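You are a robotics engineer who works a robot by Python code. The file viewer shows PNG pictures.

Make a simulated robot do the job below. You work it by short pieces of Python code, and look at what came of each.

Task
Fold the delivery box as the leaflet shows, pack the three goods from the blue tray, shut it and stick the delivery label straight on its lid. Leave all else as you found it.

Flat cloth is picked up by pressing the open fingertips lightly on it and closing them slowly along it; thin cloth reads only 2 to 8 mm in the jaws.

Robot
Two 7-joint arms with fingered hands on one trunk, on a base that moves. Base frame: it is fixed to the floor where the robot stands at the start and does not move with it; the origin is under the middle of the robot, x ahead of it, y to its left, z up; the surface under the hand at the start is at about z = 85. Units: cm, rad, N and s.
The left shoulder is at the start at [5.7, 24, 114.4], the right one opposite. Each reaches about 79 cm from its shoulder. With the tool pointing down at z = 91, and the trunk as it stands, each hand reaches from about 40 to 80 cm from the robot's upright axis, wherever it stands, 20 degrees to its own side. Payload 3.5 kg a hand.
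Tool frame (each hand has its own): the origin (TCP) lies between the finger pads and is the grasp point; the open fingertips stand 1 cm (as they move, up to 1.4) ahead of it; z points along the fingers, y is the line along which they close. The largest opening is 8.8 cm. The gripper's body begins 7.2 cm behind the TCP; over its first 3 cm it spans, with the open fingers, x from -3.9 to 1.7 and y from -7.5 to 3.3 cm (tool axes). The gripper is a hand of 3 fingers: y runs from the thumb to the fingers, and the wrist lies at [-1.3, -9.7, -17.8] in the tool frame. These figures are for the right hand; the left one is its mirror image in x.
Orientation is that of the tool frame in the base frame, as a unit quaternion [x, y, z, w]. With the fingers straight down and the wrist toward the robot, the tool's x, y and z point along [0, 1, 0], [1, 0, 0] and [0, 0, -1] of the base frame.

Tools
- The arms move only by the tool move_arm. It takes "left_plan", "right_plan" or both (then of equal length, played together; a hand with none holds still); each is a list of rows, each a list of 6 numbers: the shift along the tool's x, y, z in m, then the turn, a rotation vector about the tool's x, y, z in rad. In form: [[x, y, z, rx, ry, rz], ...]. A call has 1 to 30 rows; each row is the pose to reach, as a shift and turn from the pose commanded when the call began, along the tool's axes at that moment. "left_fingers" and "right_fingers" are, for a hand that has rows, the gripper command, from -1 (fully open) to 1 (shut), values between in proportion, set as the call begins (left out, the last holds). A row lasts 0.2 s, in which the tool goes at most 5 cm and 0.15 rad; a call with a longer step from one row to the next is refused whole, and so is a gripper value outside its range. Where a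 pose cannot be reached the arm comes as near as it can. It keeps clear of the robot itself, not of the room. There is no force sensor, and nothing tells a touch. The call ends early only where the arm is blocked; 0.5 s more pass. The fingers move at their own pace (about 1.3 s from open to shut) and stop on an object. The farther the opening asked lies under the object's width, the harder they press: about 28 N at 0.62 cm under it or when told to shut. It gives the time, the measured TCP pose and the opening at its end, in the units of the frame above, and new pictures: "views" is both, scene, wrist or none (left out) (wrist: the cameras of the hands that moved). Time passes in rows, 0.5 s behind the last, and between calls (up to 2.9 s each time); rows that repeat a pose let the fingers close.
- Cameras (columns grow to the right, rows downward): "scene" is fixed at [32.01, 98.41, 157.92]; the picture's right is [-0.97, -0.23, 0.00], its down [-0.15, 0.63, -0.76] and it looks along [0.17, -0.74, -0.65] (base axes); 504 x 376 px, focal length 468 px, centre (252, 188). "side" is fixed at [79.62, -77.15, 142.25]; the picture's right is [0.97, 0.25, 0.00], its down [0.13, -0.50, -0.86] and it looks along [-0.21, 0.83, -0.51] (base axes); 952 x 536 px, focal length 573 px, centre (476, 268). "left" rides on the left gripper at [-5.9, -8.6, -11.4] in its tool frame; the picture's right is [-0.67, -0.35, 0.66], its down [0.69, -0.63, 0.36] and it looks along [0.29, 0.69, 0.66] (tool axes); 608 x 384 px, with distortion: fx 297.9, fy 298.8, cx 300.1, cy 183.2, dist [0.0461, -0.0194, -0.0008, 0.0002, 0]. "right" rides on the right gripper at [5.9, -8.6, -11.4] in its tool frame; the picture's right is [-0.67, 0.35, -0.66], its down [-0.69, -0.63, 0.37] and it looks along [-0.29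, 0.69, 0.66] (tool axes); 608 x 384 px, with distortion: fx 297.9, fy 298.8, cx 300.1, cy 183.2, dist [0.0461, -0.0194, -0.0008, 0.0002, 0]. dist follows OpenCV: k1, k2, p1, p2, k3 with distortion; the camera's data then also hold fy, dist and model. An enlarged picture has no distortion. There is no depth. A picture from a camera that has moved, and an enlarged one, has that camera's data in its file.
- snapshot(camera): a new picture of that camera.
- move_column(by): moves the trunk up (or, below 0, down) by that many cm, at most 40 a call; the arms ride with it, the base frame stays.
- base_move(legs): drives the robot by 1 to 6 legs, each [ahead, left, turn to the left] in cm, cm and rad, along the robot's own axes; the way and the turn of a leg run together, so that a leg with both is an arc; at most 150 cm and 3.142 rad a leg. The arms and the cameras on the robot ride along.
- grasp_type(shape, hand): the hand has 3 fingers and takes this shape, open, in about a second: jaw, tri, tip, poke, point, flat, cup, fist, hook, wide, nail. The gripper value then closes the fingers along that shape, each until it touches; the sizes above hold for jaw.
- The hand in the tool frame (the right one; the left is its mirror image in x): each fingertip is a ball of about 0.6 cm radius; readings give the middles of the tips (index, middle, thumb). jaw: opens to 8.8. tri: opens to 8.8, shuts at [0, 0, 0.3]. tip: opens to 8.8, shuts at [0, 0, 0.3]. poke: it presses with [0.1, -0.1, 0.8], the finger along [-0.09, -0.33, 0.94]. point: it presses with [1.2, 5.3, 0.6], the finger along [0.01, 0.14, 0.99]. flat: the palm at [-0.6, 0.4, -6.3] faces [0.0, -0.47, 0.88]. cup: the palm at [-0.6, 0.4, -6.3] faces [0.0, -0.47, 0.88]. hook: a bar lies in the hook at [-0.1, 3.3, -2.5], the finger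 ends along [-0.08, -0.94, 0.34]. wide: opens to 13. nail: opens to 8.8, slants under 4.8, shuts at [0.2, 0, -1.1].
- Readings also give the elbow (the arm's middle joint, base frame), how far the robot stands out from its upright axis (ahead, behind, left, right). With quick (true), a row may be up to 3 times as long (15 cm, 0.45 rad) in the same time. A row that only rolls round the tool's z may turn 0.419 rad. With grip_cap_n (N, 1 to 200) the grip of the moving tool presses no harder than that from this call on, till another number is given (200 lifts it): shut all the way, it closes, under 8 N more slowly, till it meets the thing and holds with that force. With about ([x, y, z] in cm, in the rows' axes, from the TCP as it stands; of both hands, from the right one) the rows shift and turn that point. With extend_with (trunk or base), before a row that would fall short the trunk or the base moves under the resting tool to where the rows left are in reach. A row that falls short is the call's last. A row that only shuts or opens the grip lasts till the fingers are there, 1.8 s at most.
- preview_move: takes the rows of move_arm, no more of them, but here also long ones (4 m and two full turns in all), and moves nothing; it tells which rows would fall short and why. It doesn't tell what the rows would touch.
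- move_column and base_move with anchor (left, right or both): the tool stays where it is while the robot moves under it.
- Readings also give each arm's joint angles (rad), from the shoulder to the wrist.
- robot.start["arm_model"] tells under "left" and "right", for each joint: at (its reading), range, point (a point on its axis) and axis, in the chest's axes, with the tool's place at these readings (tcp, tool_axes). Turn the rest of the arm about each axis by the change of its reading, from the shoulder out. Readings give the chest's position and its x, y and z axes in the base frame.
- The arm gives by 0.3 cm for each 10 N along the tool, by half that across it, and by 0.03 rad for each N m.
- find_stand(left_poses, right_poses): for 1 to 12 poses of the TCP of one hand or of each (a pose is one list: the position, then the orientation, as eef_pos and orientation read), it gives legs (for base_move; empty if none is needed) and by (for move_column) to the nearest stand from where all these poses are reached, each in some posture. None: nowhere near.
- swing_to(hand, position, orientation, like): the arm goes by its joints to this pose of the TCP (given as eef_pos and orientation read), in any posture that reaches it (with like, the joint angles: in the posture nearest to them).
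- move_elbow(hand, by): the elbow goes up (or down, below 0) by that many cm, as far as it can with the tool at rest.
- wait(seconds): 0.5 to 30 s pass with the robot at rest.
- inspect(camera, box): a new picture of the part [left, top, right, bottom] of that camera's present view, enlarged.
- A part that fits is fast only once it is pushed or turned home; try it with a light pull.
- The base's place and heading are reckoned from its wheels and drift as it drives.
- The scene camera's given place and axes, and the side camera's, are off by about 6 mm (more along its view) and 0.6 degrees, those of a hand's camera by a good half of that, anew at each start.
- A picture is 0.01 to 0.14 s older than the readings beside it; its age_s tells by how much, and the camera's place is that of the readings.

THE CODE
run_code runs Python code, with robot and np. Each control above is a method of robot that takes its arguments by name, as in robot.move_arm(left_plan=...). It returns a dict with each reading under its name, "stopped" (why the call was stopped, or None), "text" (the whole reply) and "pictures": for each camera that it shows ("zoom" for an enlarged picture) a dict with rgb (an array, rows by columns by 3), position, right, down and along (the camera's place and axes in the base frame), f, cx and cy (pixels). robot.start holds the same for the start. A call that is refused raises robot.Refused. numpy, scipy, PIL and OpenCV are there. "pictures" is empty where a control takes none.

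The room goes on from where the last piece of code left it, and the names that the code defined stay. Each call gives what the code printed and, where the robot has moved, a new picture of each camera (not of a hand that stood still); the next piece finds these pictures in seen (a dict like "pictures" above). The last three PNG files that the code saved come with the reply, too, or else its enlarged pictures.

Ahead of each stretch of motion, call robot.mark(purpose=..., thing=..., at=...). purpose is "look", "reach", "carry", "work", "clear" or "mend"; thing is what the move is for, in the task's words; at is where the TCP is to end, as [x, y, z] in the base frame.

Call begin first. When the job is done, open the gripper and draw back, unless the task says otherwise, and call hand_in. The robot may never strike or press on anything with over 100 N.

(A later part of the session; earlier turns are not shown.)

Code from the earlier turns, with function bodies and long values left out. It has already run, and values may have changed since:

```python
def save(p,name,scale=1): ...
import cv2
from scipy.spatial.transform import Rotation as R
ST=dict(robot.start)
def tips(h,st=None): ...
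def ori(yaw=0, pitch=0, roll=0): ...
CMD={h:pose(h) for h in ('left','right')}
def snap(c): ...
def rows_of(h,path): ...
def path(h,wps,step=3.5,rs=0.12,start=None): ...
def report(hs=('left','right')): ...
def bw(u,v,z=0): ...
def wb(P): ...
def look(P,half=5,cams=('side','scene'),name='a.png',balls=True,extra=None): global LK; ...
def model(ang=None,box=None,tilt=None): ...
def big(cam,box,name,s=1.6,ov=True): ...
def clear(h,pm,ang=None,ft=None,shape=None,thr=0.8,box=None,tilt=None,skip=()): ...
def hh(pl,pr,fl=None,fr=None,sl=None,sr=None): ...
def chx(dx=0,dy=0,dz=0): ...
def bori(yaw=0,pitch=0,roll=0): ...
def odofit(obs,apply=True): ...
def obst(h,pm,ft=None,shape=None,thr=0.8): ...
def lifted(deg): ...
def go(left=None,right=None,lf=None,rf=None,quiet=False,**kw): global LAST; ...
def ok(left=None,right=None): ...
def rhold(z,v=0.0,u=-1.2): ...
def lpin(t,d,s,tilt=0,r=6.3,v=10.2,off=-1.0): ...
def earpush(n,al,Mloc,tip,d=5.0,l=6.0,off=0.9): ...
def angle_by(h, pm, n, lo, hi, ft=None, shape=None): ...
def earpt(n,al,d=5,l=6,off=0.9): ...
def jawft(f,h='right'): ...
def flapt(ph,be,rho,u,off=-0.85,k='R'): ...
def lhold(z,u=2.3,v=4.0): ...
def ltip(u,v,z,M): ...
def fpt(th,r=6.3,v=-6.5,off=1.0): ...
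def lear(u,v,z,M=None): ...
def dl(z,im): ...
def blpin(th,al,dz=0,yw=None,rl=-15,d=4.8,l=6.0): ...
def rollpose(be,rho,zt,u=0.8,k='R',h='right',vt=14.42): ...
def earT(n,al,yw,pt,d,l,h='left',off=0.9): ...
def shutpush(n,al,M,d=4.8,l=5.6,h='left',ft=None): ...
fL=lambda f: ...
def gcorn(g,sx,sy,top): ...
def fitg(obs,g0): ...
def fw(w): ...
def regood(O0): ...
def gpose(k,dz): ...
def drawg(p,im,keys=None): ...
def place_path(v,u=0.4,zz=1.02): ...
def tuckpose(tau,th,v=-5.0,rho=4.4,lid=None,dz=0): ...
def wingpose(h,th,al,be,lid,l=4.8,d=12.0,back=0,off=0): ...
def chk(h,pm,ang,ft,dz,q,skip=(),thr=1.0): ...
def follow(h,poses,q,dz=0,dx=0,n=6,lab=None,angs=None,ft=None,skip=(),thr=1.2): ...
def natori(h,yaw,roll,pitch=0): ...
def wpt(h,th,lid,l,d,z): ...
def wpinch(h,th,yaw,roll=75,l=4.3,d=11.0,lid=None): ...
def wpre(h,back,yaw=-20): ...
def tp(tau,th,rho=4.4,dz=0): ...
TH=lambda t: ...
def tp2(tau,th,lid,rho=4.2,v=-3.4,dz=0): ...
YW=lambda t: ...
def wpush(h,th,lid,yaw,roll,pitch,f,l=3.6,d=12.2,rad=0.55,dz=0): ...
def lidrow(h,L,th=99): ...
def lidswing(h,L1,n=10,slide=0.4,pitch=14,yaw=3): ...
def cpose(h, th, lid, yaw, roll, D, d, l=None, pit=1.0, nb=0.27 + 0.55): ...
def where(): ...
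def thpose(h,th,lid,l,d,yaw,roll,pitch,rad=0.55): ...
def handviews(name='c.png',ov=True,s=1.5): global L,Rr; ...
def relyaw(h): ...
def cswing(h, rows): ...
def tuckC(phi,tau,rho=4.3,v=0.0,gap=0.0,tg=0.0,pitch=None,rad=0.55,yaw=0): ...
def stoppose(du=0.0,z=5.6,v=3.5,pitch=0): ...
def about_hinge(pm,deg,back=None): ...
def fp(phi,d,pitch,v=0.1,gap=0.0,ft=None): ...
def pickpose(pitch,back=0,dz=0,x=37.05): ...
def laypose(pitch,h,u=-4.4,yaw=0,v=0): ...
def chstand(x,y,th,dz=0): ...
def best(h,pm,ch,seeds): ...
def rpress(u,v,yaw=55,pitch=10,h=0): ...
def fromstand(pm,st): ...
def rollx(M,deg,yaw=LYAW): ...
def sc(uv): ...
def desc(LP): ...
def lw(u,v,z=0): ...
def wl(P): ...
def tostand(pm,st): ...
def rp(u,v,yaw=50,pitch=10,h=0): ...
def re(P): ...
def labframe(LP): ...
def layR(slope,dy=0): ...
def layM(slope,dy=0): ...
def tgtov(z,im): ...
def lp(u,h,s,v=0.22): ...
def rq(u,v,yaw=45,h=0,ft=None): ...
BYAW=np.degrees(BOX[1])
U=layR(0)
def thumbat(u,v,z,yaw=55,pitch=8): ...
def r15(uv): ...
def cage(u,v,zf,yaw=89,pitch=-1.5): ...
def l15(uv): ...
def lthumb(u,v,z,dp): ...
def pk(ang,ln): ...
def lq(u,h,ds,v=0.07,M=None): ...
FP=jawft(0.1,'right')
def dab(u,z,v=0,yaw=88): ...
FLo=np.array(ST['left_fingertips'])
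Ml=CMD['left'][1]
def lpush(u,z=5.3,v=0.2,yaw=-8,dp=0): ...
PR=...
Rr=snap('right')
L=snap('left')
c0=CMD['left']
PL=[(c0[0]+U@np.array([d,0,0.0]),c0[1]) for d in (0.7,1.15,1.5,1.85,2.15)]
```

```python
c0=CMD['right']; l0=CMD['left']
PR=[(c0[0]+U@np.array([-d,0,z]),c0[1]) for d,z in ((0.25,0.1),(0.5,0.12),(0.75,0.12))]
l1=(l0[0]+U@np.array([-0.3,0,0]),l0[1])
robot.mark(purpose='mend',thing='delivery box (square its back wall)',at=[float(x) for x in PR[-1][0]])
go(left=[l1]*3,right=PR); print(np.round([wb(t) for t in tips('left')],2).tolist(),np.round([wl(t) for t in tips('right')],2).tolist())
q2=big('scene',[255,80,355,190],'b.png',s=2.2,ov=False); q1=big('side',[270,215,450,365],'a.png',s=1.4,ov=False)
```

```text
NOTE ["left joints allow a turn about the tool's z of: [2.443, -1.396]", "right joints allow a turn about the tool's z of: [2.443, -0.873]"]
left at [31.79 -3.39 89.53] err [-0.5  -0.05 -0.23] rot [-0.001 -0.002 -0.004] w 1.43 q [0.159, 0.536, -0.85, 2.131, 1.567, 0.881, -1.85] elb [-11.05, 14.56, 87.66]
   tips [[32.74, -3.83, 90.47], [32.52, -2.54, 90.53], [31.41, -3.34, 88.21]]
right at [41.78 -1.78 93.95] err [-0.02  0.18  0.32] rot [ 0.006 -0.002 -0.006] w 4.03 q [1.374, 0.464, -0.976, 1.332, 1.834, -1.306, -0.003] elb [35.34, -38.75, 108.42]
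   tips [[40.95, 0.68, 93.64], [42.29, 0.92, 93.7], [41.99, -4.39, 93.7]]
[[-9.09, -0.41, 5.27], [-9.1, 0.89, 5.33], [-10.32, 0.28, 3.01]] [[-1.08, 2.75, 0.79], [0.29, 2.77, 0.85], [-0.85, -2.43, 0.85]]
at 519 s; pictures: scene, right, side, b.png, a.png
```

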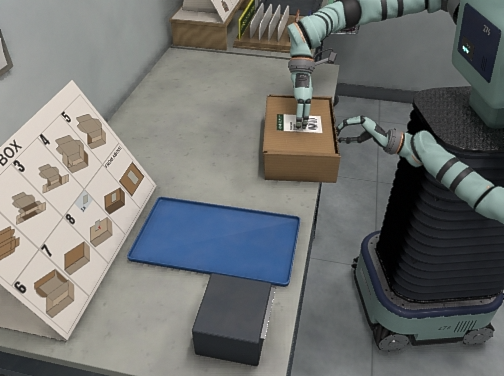

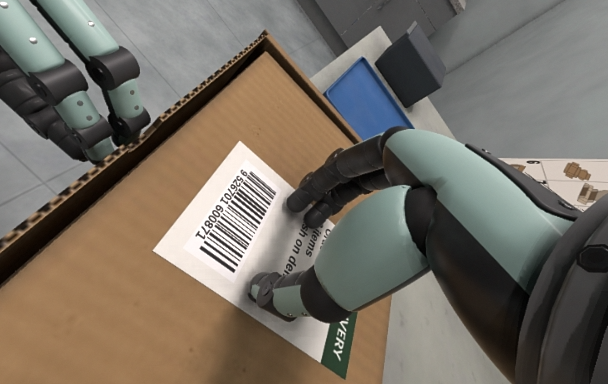

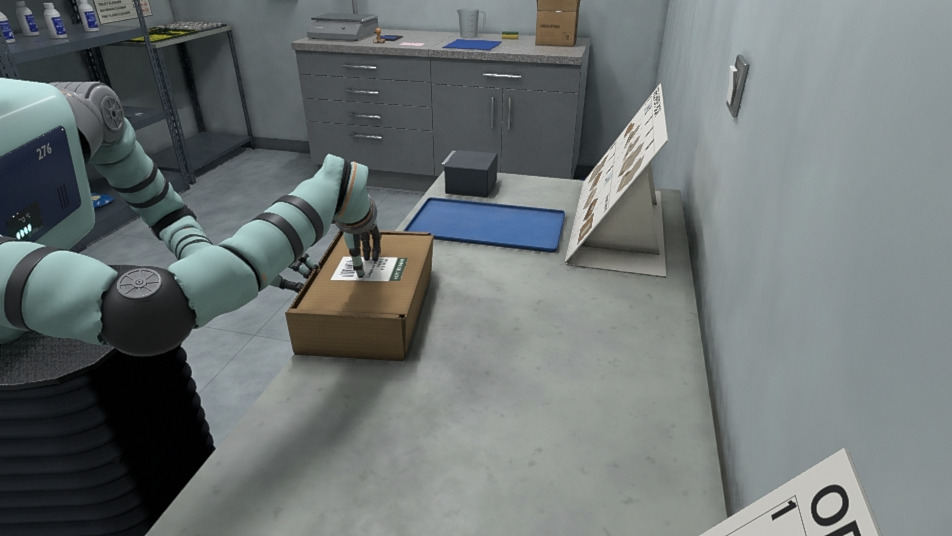

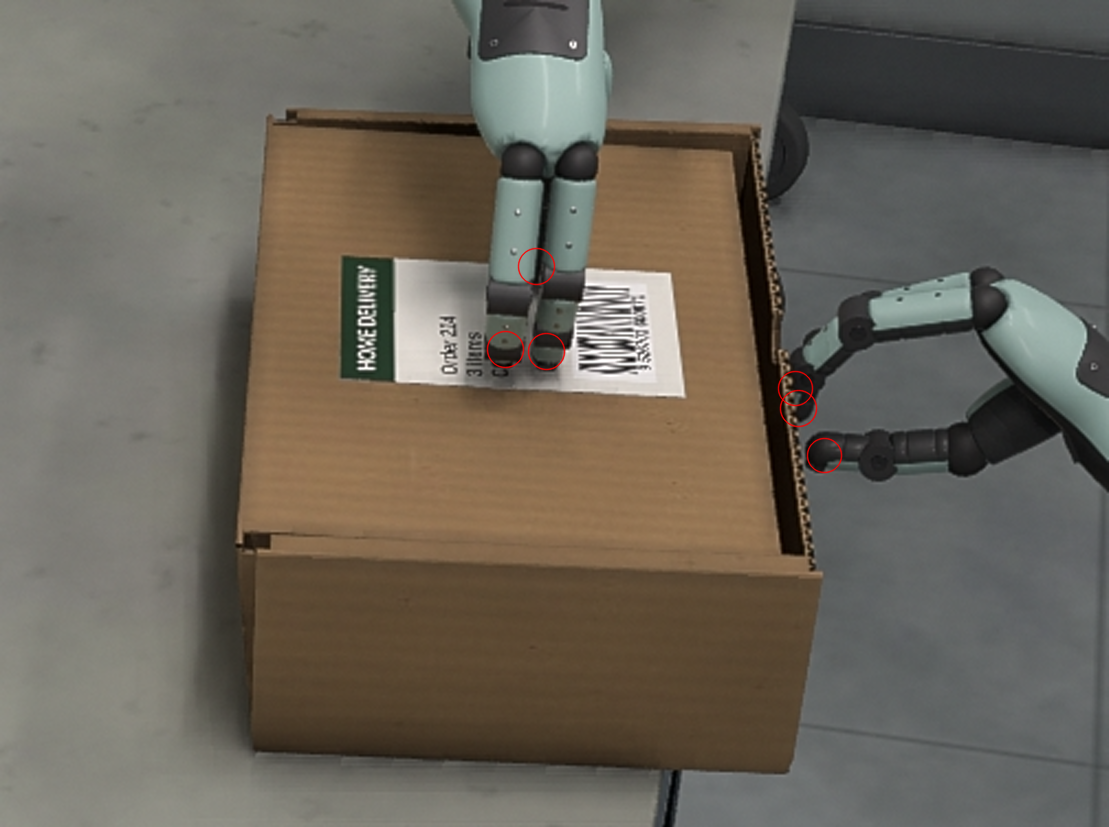

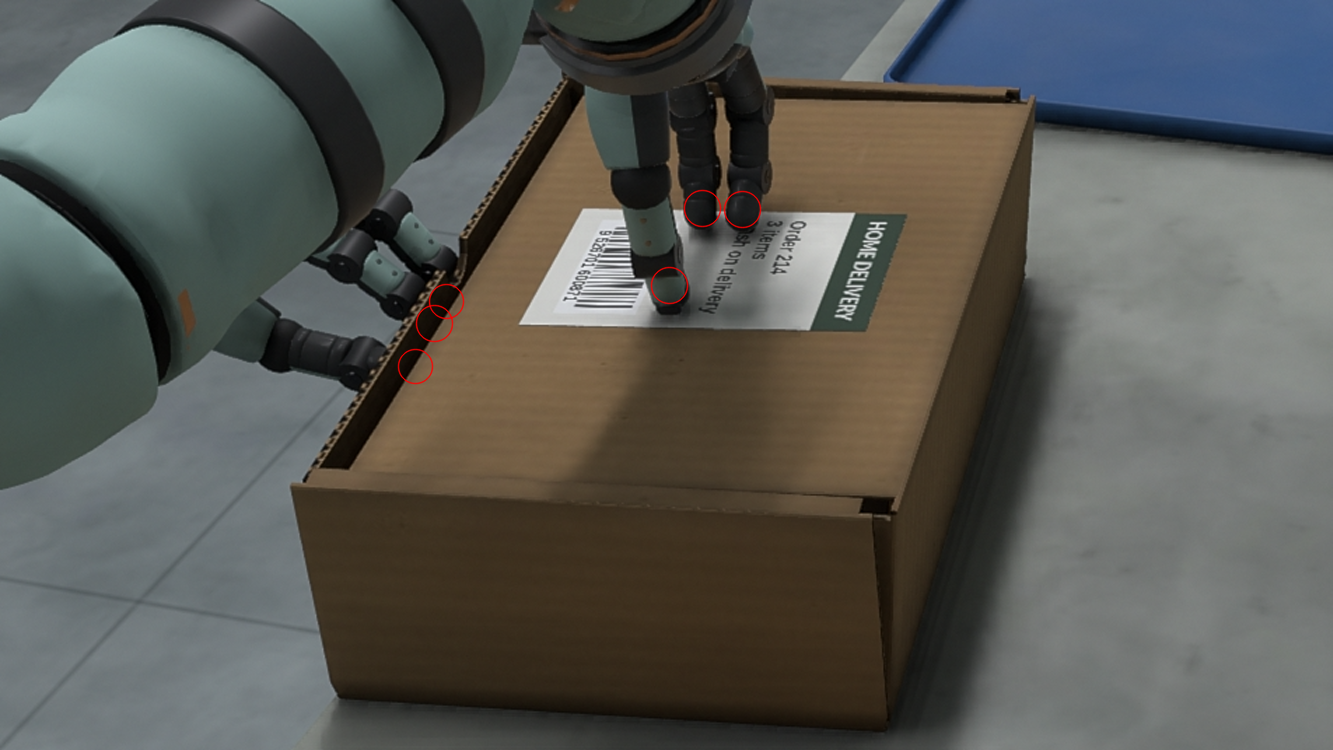

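```python
PR=[dab(-1.2,93.17),dab(-2.0,93.13),dab(-2.8,93.1),dab(-3.6,93.07),dab(-4.3,93.05),dab(-4.3,93.05)]
print([hh(CMD['left'],b,FLo,FP) for b in PR])
assert ok(right=PR)
robot.mark(purpose='work',thing='delivery label (smooth it down)',at=[float(x) for x in PR[-1][0]])
go(right=PR); print(np.round([wb(t) for t in tips('left')],2).tolist(),np.round([wl(t) for t in tips('right')],2).tolist())
q2=big('scene',[255,80,355,190],'b.png',s=2.2,ov=False); q1=big('side',[270,215,450,365],'a.png',s=1.4,ov=False)
def behind(u,v,z,yaw=86,pitch=0):
    M=ori(BYAW+yaw,pitch); return (bw(u,v,z)-M@((FP[0]+FP[2])/2),M)
for v,yw,pt in ((0,86,0),(0,86,10),(-1.5,86,10),(-3,86,10),(-2,86,18)):
    r=robot.preview_move(right_plan=rows_of('right',[behind(5,v,11,yw,pt),behind(11,v,10,yw,pt),behind(11,v,6,yw,pt)])); print(v,yw,pt,r['text'].split('\n')[0])
```

```text
['tip1/tip0 7.1', 'tip1/tip0 6.4', 'tip1/tip0 5.6', 'tip1/tip0 4.9', 'tip1/tip0 4.3', 'tip1/tip0 4.3']
every row is in reach
right fingertips at the last pose, as now bent (base frame): [[37.3, 0.1, 93.0], [38.6, 0.3, 93.0], [38.4, -5.0, 93.1]]
NOTE ["right joints allow a turn about the tool's z of: [2.269, -1.396]"]
right at [38.26 -2.38 93.87] err [0.07 0.16 0.47] rot [ 0.004 -0.004 -0.006] w 4.04 q [1.351, 0.508, -1.007, 1.511, 1.768, -1.288, 0.14] elb [35.31, -40.01, 107.99]
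   tips [[37.43, 0.08, 93.56], [38.77, 0.32, 93.61], [38.53, -5.0, 93.5]]
[[-9.11, -0.37, 5.26], [-9.01, 0.97, 5.43], [-10.34, 0.32, 3.01]] [[-4.65, 2.71, 0.71], [-3.28, 2.73, 0.76], [-4.36, -2.49, 0.65]]
0 86 0 every row is in reach
0 86 10 every row is in reach
-1.5 86 10 every row is in reach
-3 86 10 every row is in reach
-2 86 18 every row is in reach
at 521 s; pictures: scene, right, side, b.png, a.png
```

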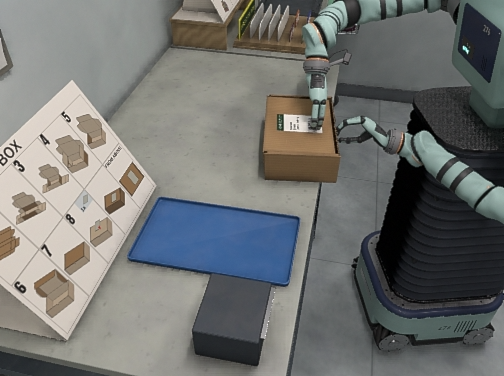

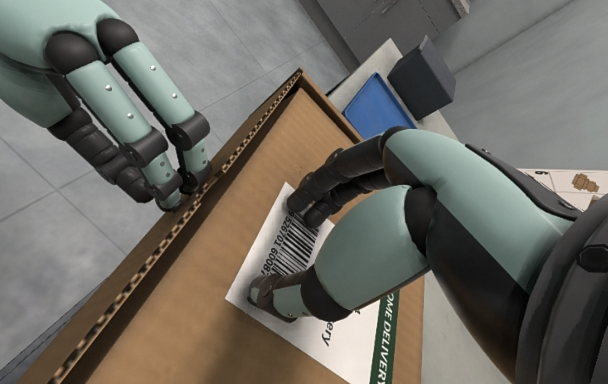

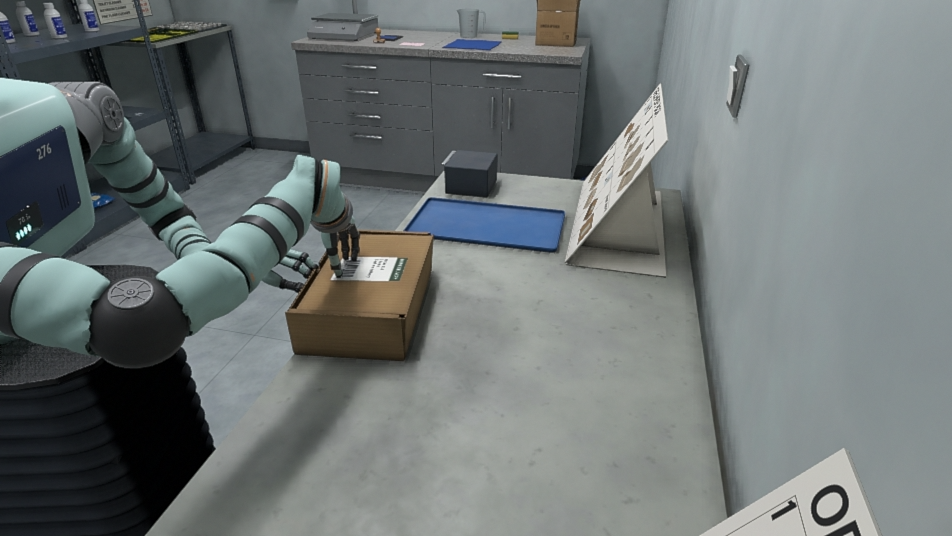

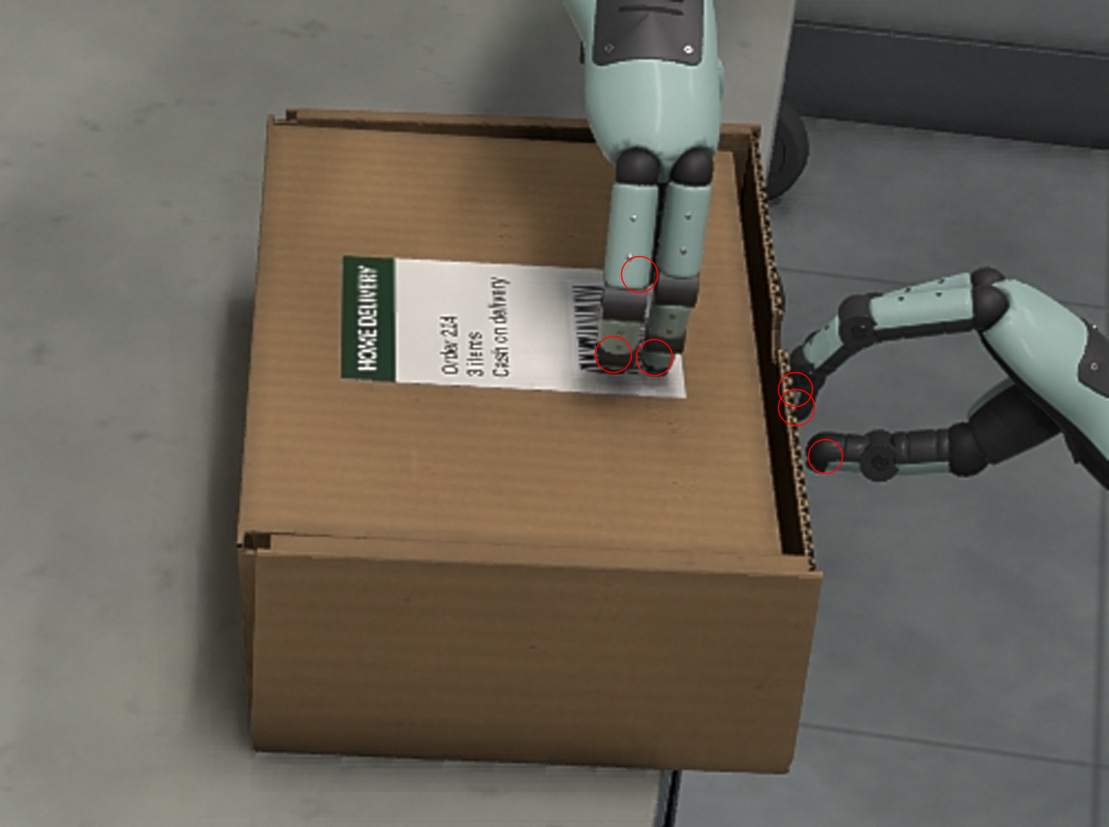

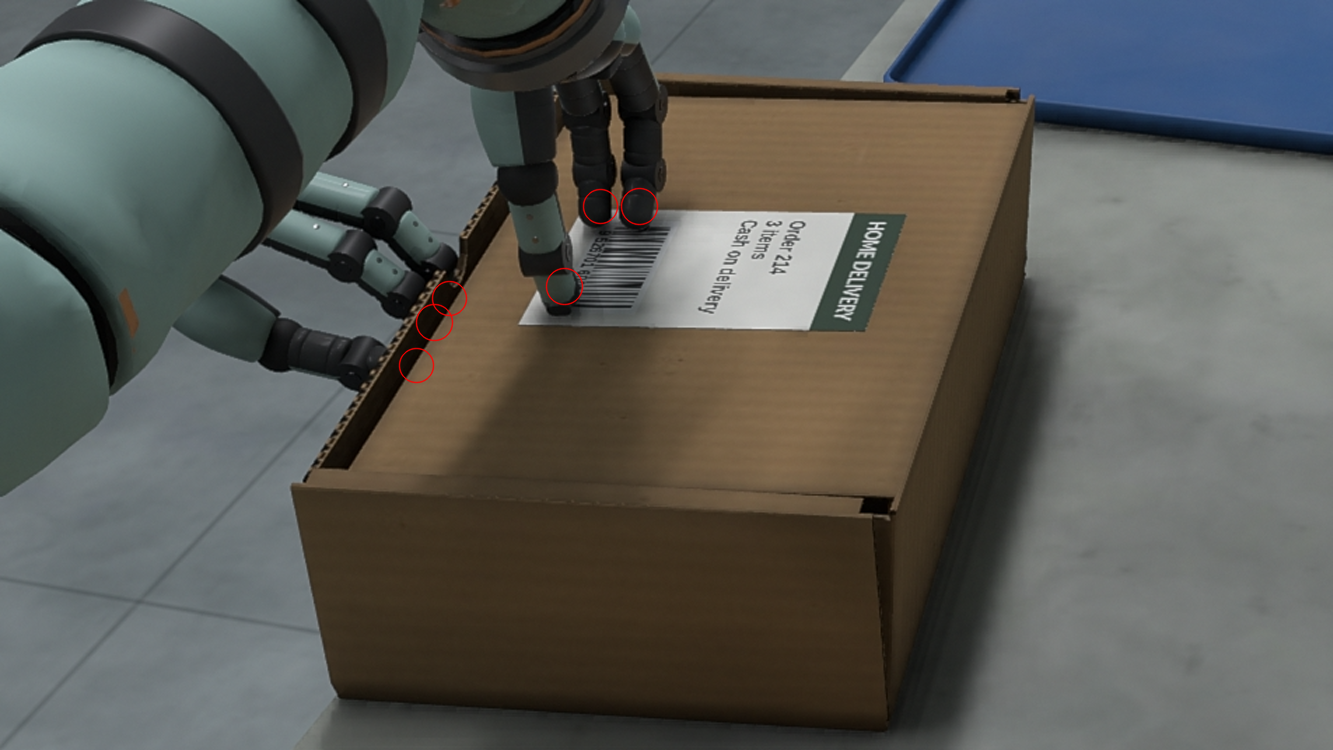

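```python
PR=[dab(-2.9,93.1),dab(-1.2,93.15),dab(0.5,93.2),dab(2.2,93.26),dab(3.6,93.3),dab(4.5,93.33),dab(4.7,94.3),behind(7.5,0,10),behind(10.2,0,9.9),behind(11.2,0,8.6),behind(11.2,0,7.2),behind(11.0,0,6.4)]
print([clear('right',p,ft=FP,thr=0.6) for p in PR[7:]])
assert ok(right=PR)
robot.mark(purpose='work',thing='delivery label (smooth it down)',at=[float(x) for x in PR[5][0]])
go(right=PR[:6],quiet=True); report(['right'])
robot.mark(purpose='mend',thing='delivery box (square its back wall)',at=[float(x) for x in PR[-1][0]])
go(right=PR[6:]); print(np.round([wb(t) for t in tips('left')],2).tolist(),np.round([wb(t) for t in tips('right')],2).tolist())
q2=big('scene',[245,80,355,190],'b.png',s=2.2,ov=False); q1=big('side',[270,215,450,365],'a.png',s=1.4,ov=False)
```

```text
['', '', '', '', '']
right hand would fall short: row 10, 11, 12 (row 10: the arm is stretched; short by 0.4 cm and 0.0 rad; the last pose is in reach with the trunk moved by -15.0 cm; with extend_with the robot looks for a place from which the rows are in reach)
right fingertips at the last pose, as now bent (base frame): [[51.9, 2.5, 91.5], [53.3, 2.6, 91.5], [52.9, -2.8, 91.5]]
Traceback (most recent call last):
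  File "code280", line 3, in <module>
    assert ok(right=PR)
           ~~^^^^^^^^^^
AssertionError
at 521 s; pictures: scene, side
```

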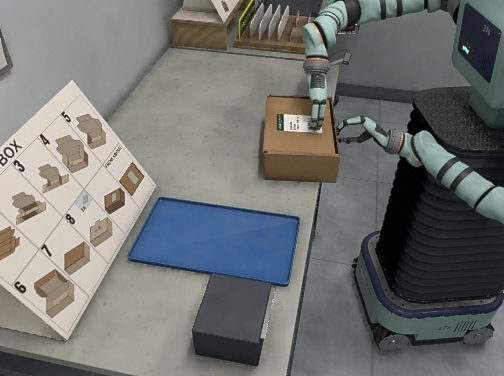

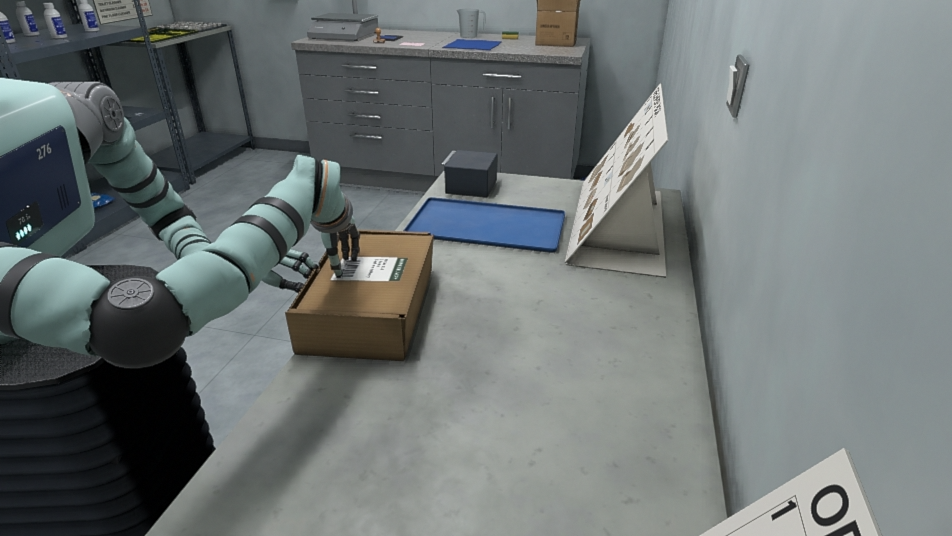

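```python
PR=[dab(-2.9,93.1),dab(-1.2,93.15),dab(0.5,93.2),dab(2.2,93.26),dab(3.6,93.3),dab(4.5,93.33),dab(4.7,94.3),behind(7.5,-0.6,10.3,86,4),behind(10.2,-1.3,10.2,86,9),behind(11.2,-1.5,8.8,86,10),behind(11.2,-1.5,7.1,86,10),behind(11.0,-1.5,6.0,86,10)]
print([clear('right',p,ft=FP,thr=0.7) for p in PR[7:]])
assert ok(right=PR)
robot.mark(purpose='work',thing='delivery label (smooth it down)',at=[float(x) for x in PR[5][0]])
go(right=PR[:6],quiet=True); report(['right'])
robot.mark(purpose='mend',thing='delivery box (square its back wall)',at=[float(x) for x in PR[-1][0]])
go(right=PR[6:]); print(np.round([wb(t) for t in tips('left')],2).tolist(),np.round([wb(t) for t in tips('right')],2).tolist())
q2=big('scene',[245,80,355,190],'b.png',s=2.2,ov=False); q1=big('side',[270,215,450,365],'a.png',s=1.4,ov=False)
```

```text
['', '', '', '', 'th-back 0.6']
every row is in reach
right fingertips at the last pose, as now bent (base frame): [[52.1, 0.9, 91.6], [53.5, 1.0, 91.6], [53.1, -4.2, 90.6]]
NOTE ["right joints allow a turn about the tool's z of: [2.443, -0.349]"]
right at [46.52 -0.77 94.07] err [-0.36  0.38  0.38] rot [0.006 0.002 0.   ] w 3.99 q [1.429, 0.367, -0.922, 1.012, 1.925, -1.358, -0.223] elb [34.81, -35.3, 109.39]
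   tips [[45.67, 1.69, 93.77], [47.23, 1.93, 93.71], [46.81, -3.32, 93.85]]
NOTE ["right joints allow a turn about the tool's z of: [2.269, 0.0]"]
right at [52.89 -1.53 91.44] err [-0.1   0.2  -0.07] rot [-0.     0.004  0.004] w 4.05 q [1.398, 0.278, -0.745, 0.639, 1.997, -1.288, -0.639] elb [33.54, -33.7, 108.11]
   tips [[52.12, 0.97, 91.57], [53.55, 1.12, 91.56], [53.19, -4.24, 90.77]]
[[-8.97, -0.45, 5.14], [-8.81, 0.92, 5.4], [-10.19, 0.25, 3.02]] [[10.8, 1.26, 6.37], [12.24, 1.19, 6.36], [11.04, -4.04, 5.57]]
at 525 s; pictures: scene, right, side, b.png, a.png
```

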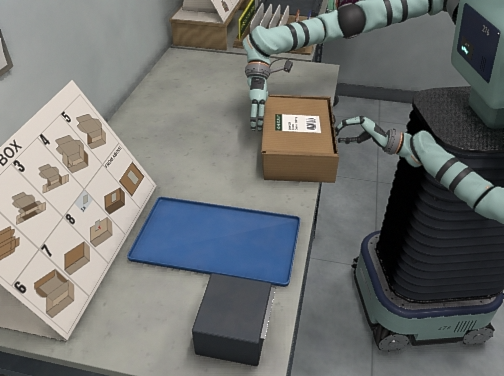

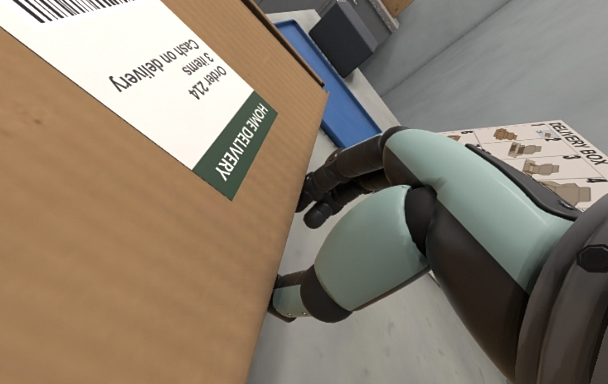

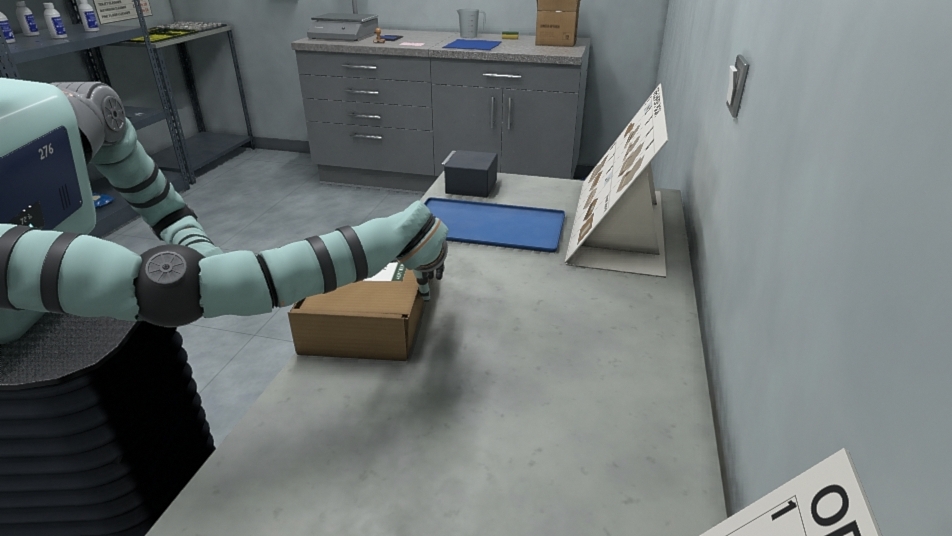

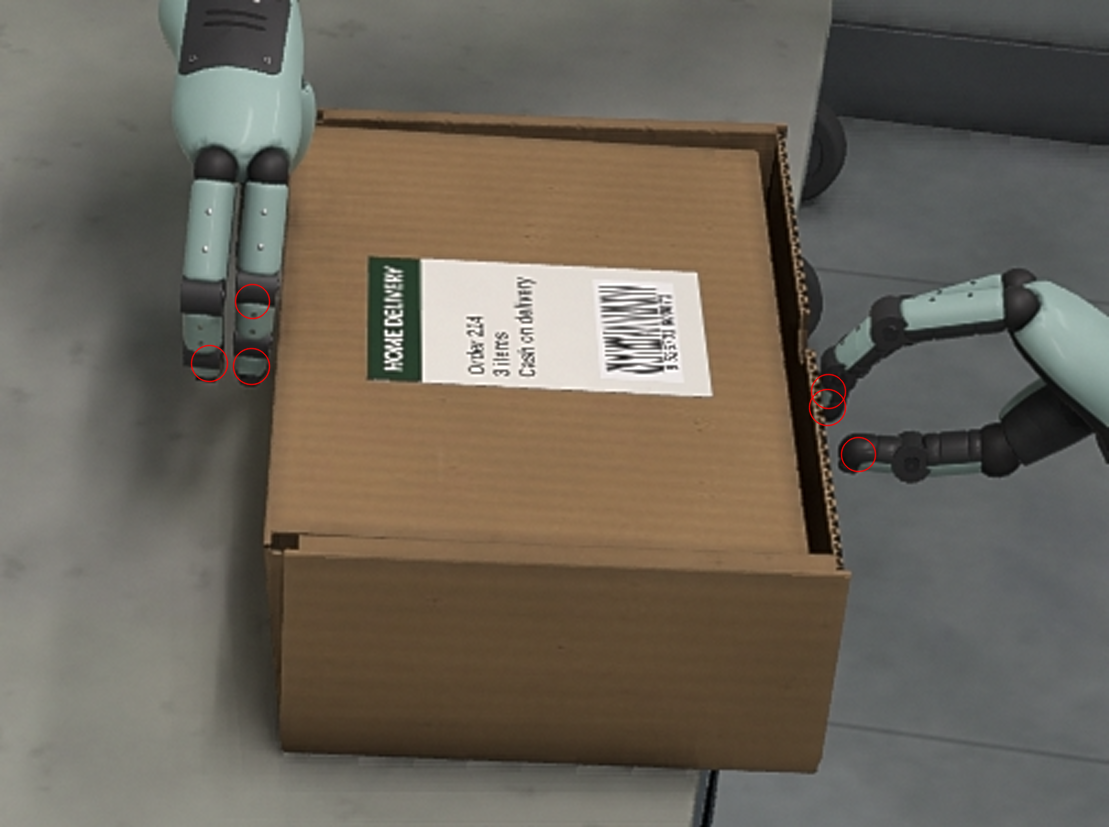

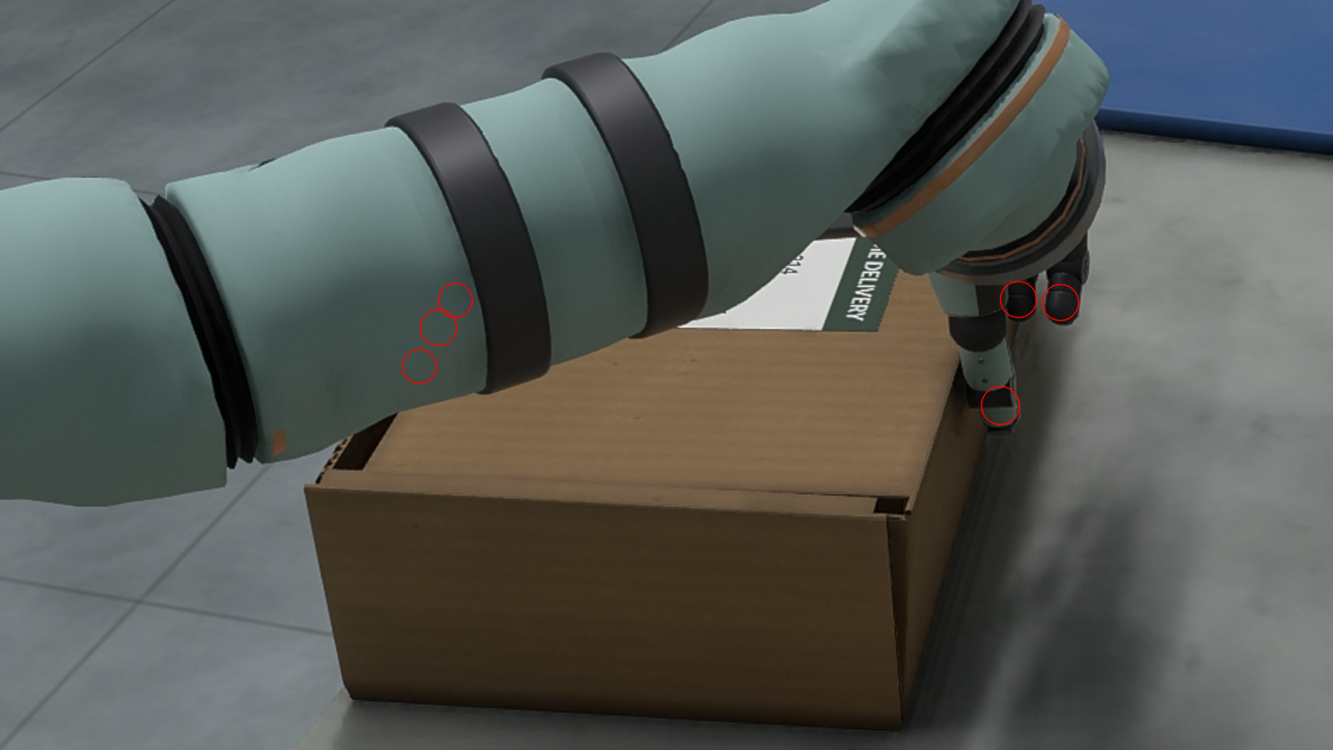

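```python
c0=CMD['left']
PL=[(c0[0]+U@np.array([d,0,0.0]),c0[1]) for d in (0.4,0.8,1.2)]
assert ok(left=PL)
robot.mark(purpose='mend',thing='delivery box (square its back wall)',at=[float(x) for x in PL[-1][0]])
go(left=PL); report(['right']); print(np.round([wb(t) for t in tips('left')],2).tolist(),np.round([wb(t) for t in tips('right')],2).tolist())
q2=big('scene',[245,80,355,190],'b.png',s=2.2,ov=False); q1=big('side',[270,215,450,365],'a.png',s=1.4,ov=False)
```

```text
every row is in reach
left fingertips at the last pose, as now bent (base frame): [[34.2, -3.6, 90.5], [34.2, -2.2, 90.6], [32.9, -3.1, 88.4]]
NOTE ["left joints allow a turn about the tool's z of: [2.443, -1.396]"]
left at [33.04 -3.32 89.55] err [-0.43 -0.17 -0.21] rot [-0.001  0.    -0.002] w 1.44 q [0.19, 0.525, -0.841, 2.105, 1.59, 0.878, -1.85] elb [-10.05, 14.57, 87.5]
   tips [[33.84, -3.82, 90.38], [33.64, -2.44, 90.44], [32.66, -3.27, 88.23]]
right at [53.   -1.6  91.35] err [ 0.01  0.13 -0.16] rot [-0.     0.006  0.004] w 4.05 q [1.401, 0.276, -0.744, 0.63, 1.998, -1.292, -0.642] elb [33.63, -33.63, 107.93]
   tips [[52.23, 0.9, 91.48], [53.66, 1.05, 91.46], [53.29, -4.09, 90.68]]
[[-8.0, -0.57, 5.18], [-7.98, 0.82, 5.24], [-9.08, 0.15, 3.03]] [[10.9, 1.18, 6.28], [12.34, 1.1, 6.26], [11.16, -3.91, 5.48]]
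at 526 s; pictures: scene, left, side, b.png, a.png
```

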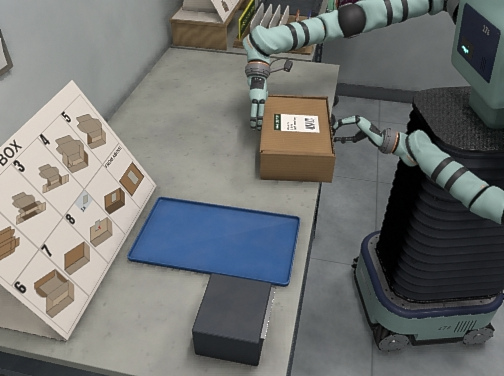

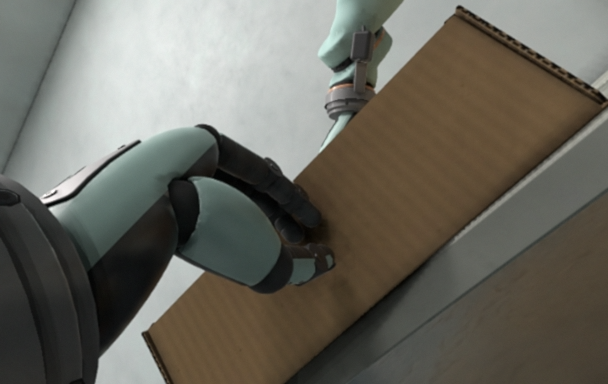

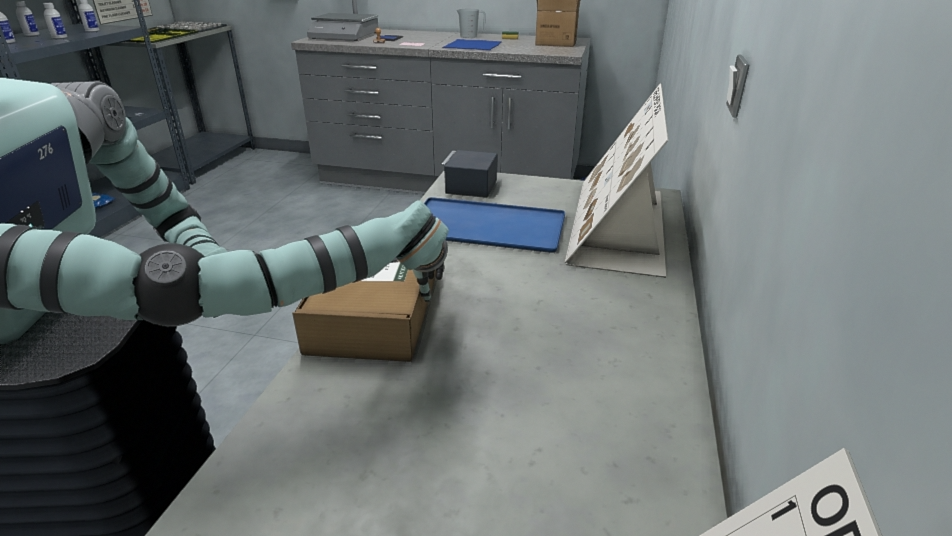

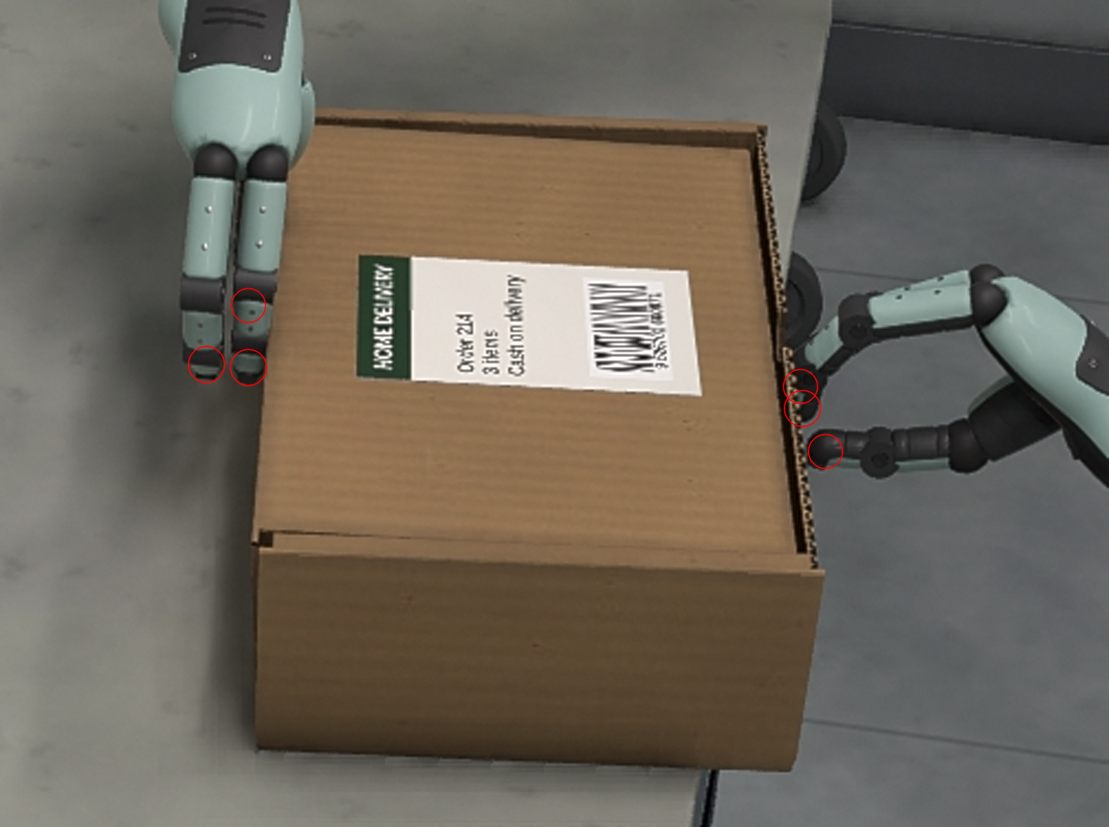

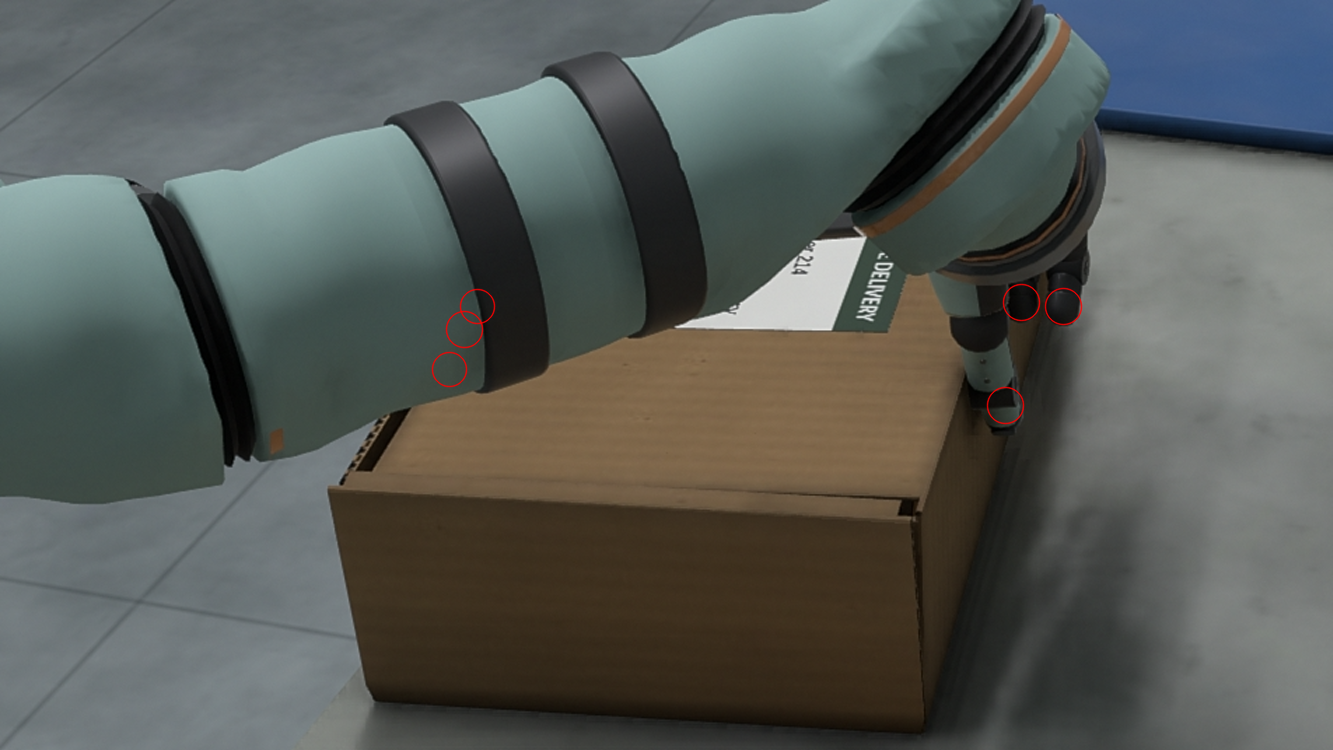

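```python
c0=CMD['left']
PR1=[CMD['right'],behind(11.6,-2.5,6.2,86,11),behind(11.7,-3.5,8.6,86,12),behind(11.3,-5,11.5,84,12)]
PL1=[(c0[0]+U@np.array([0.25,0,0]),c0[1])]*4
rest=(np.array([44,-33,104.]),ori(35,15))
PR2=path('right',[(np.array([51,-15,101.]),ori(75,13)),rest],step=3.5,rs=0.13,start=PR1[-1])
PL2=[(c0[0]+U@np.array([d,0,0]),c0[1]) for d in np.linspace(0.25,5.9,len(PR2)+1)[1:]]
print(len(PR2),[clear('left',p,ft=FLo,thr=1.0,skip=tuple(model()[1].keys())) for p in PL2[-2:]])
assert ok(left=PL1+PL2,right=PR1+PR2)
robot.mark(purpose='clear',thing='delivery box',at=[float(x) for x in PR1[-1][0]])
go(left=PL1,right=PR1,quiet=True)
robot.mark(purpose='mend',thing='delivery box (push it back from the table edge)',at=[float(x) for x in PL2[-1][0]])
go(left=PL2,right=PR2,rf=-1)
q2=big('scene',[230,80,340,190],'b.png',s=2.2,ov=False); q1=big('side',[300,210,480,370],'a.png',s=1.4,ov=False)
```

```text
10 ['', '']
every row is in reach
left fingertips at the last pose, as now bent (base frame): [[39.9, -2.7, 90.4], [39.7, -1.3, 90.5], [38.7, -2.2, 88.4]]
right fingertips at the last pose, as now bent (base frame): [[45.7, -31.0, 104.3], [46.5, -32.1, 104.3], [41.9, -34.4, 103.1]]
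NOTE ["left joints allow a turn about the tool's z of: [2.443, -1.396]", "right joints allow a turn about the tool's z of: [2.618, -0.349]"]
NOTE ["left joints allow a turn about the tool's z of: [2.443, -1.222]", "right joints allow a turn about the tool's z of: [1.047, -2.094]"]
left at [39.11 -2.28 89.66] err [-0.19 -0.06 -0.1 ] rot [ 0.002  0.    -0.   ] w 1.4 q [0.351, 0.483, -0.806, 1.932, 1.681, 0.84, -1.801] elb [-4.49, 14.69, 88.18]
   tips [[39.93, -2.78, 90.59], [39.98, -1.34, 90.62], [38.73, -2.23, 88.34]]
right at [ 43.72 -32.69 103.88] err [-0.28  0.31 -0.12] rot [ 0.007 -0.001  0.003] w 8.34 q [0.871, 1.627, -0.597, 2.377, 1.302, -1.066, 1.25] elb [22.9, -68.78, 118.67]
   tips [[47.3, -29.55, 105.0], [48.25, -30.67, 104.9], [39.8, -35.44, 102.45]]
at 530 s; pictures: scene, right, left, side, b.png, a.png
```

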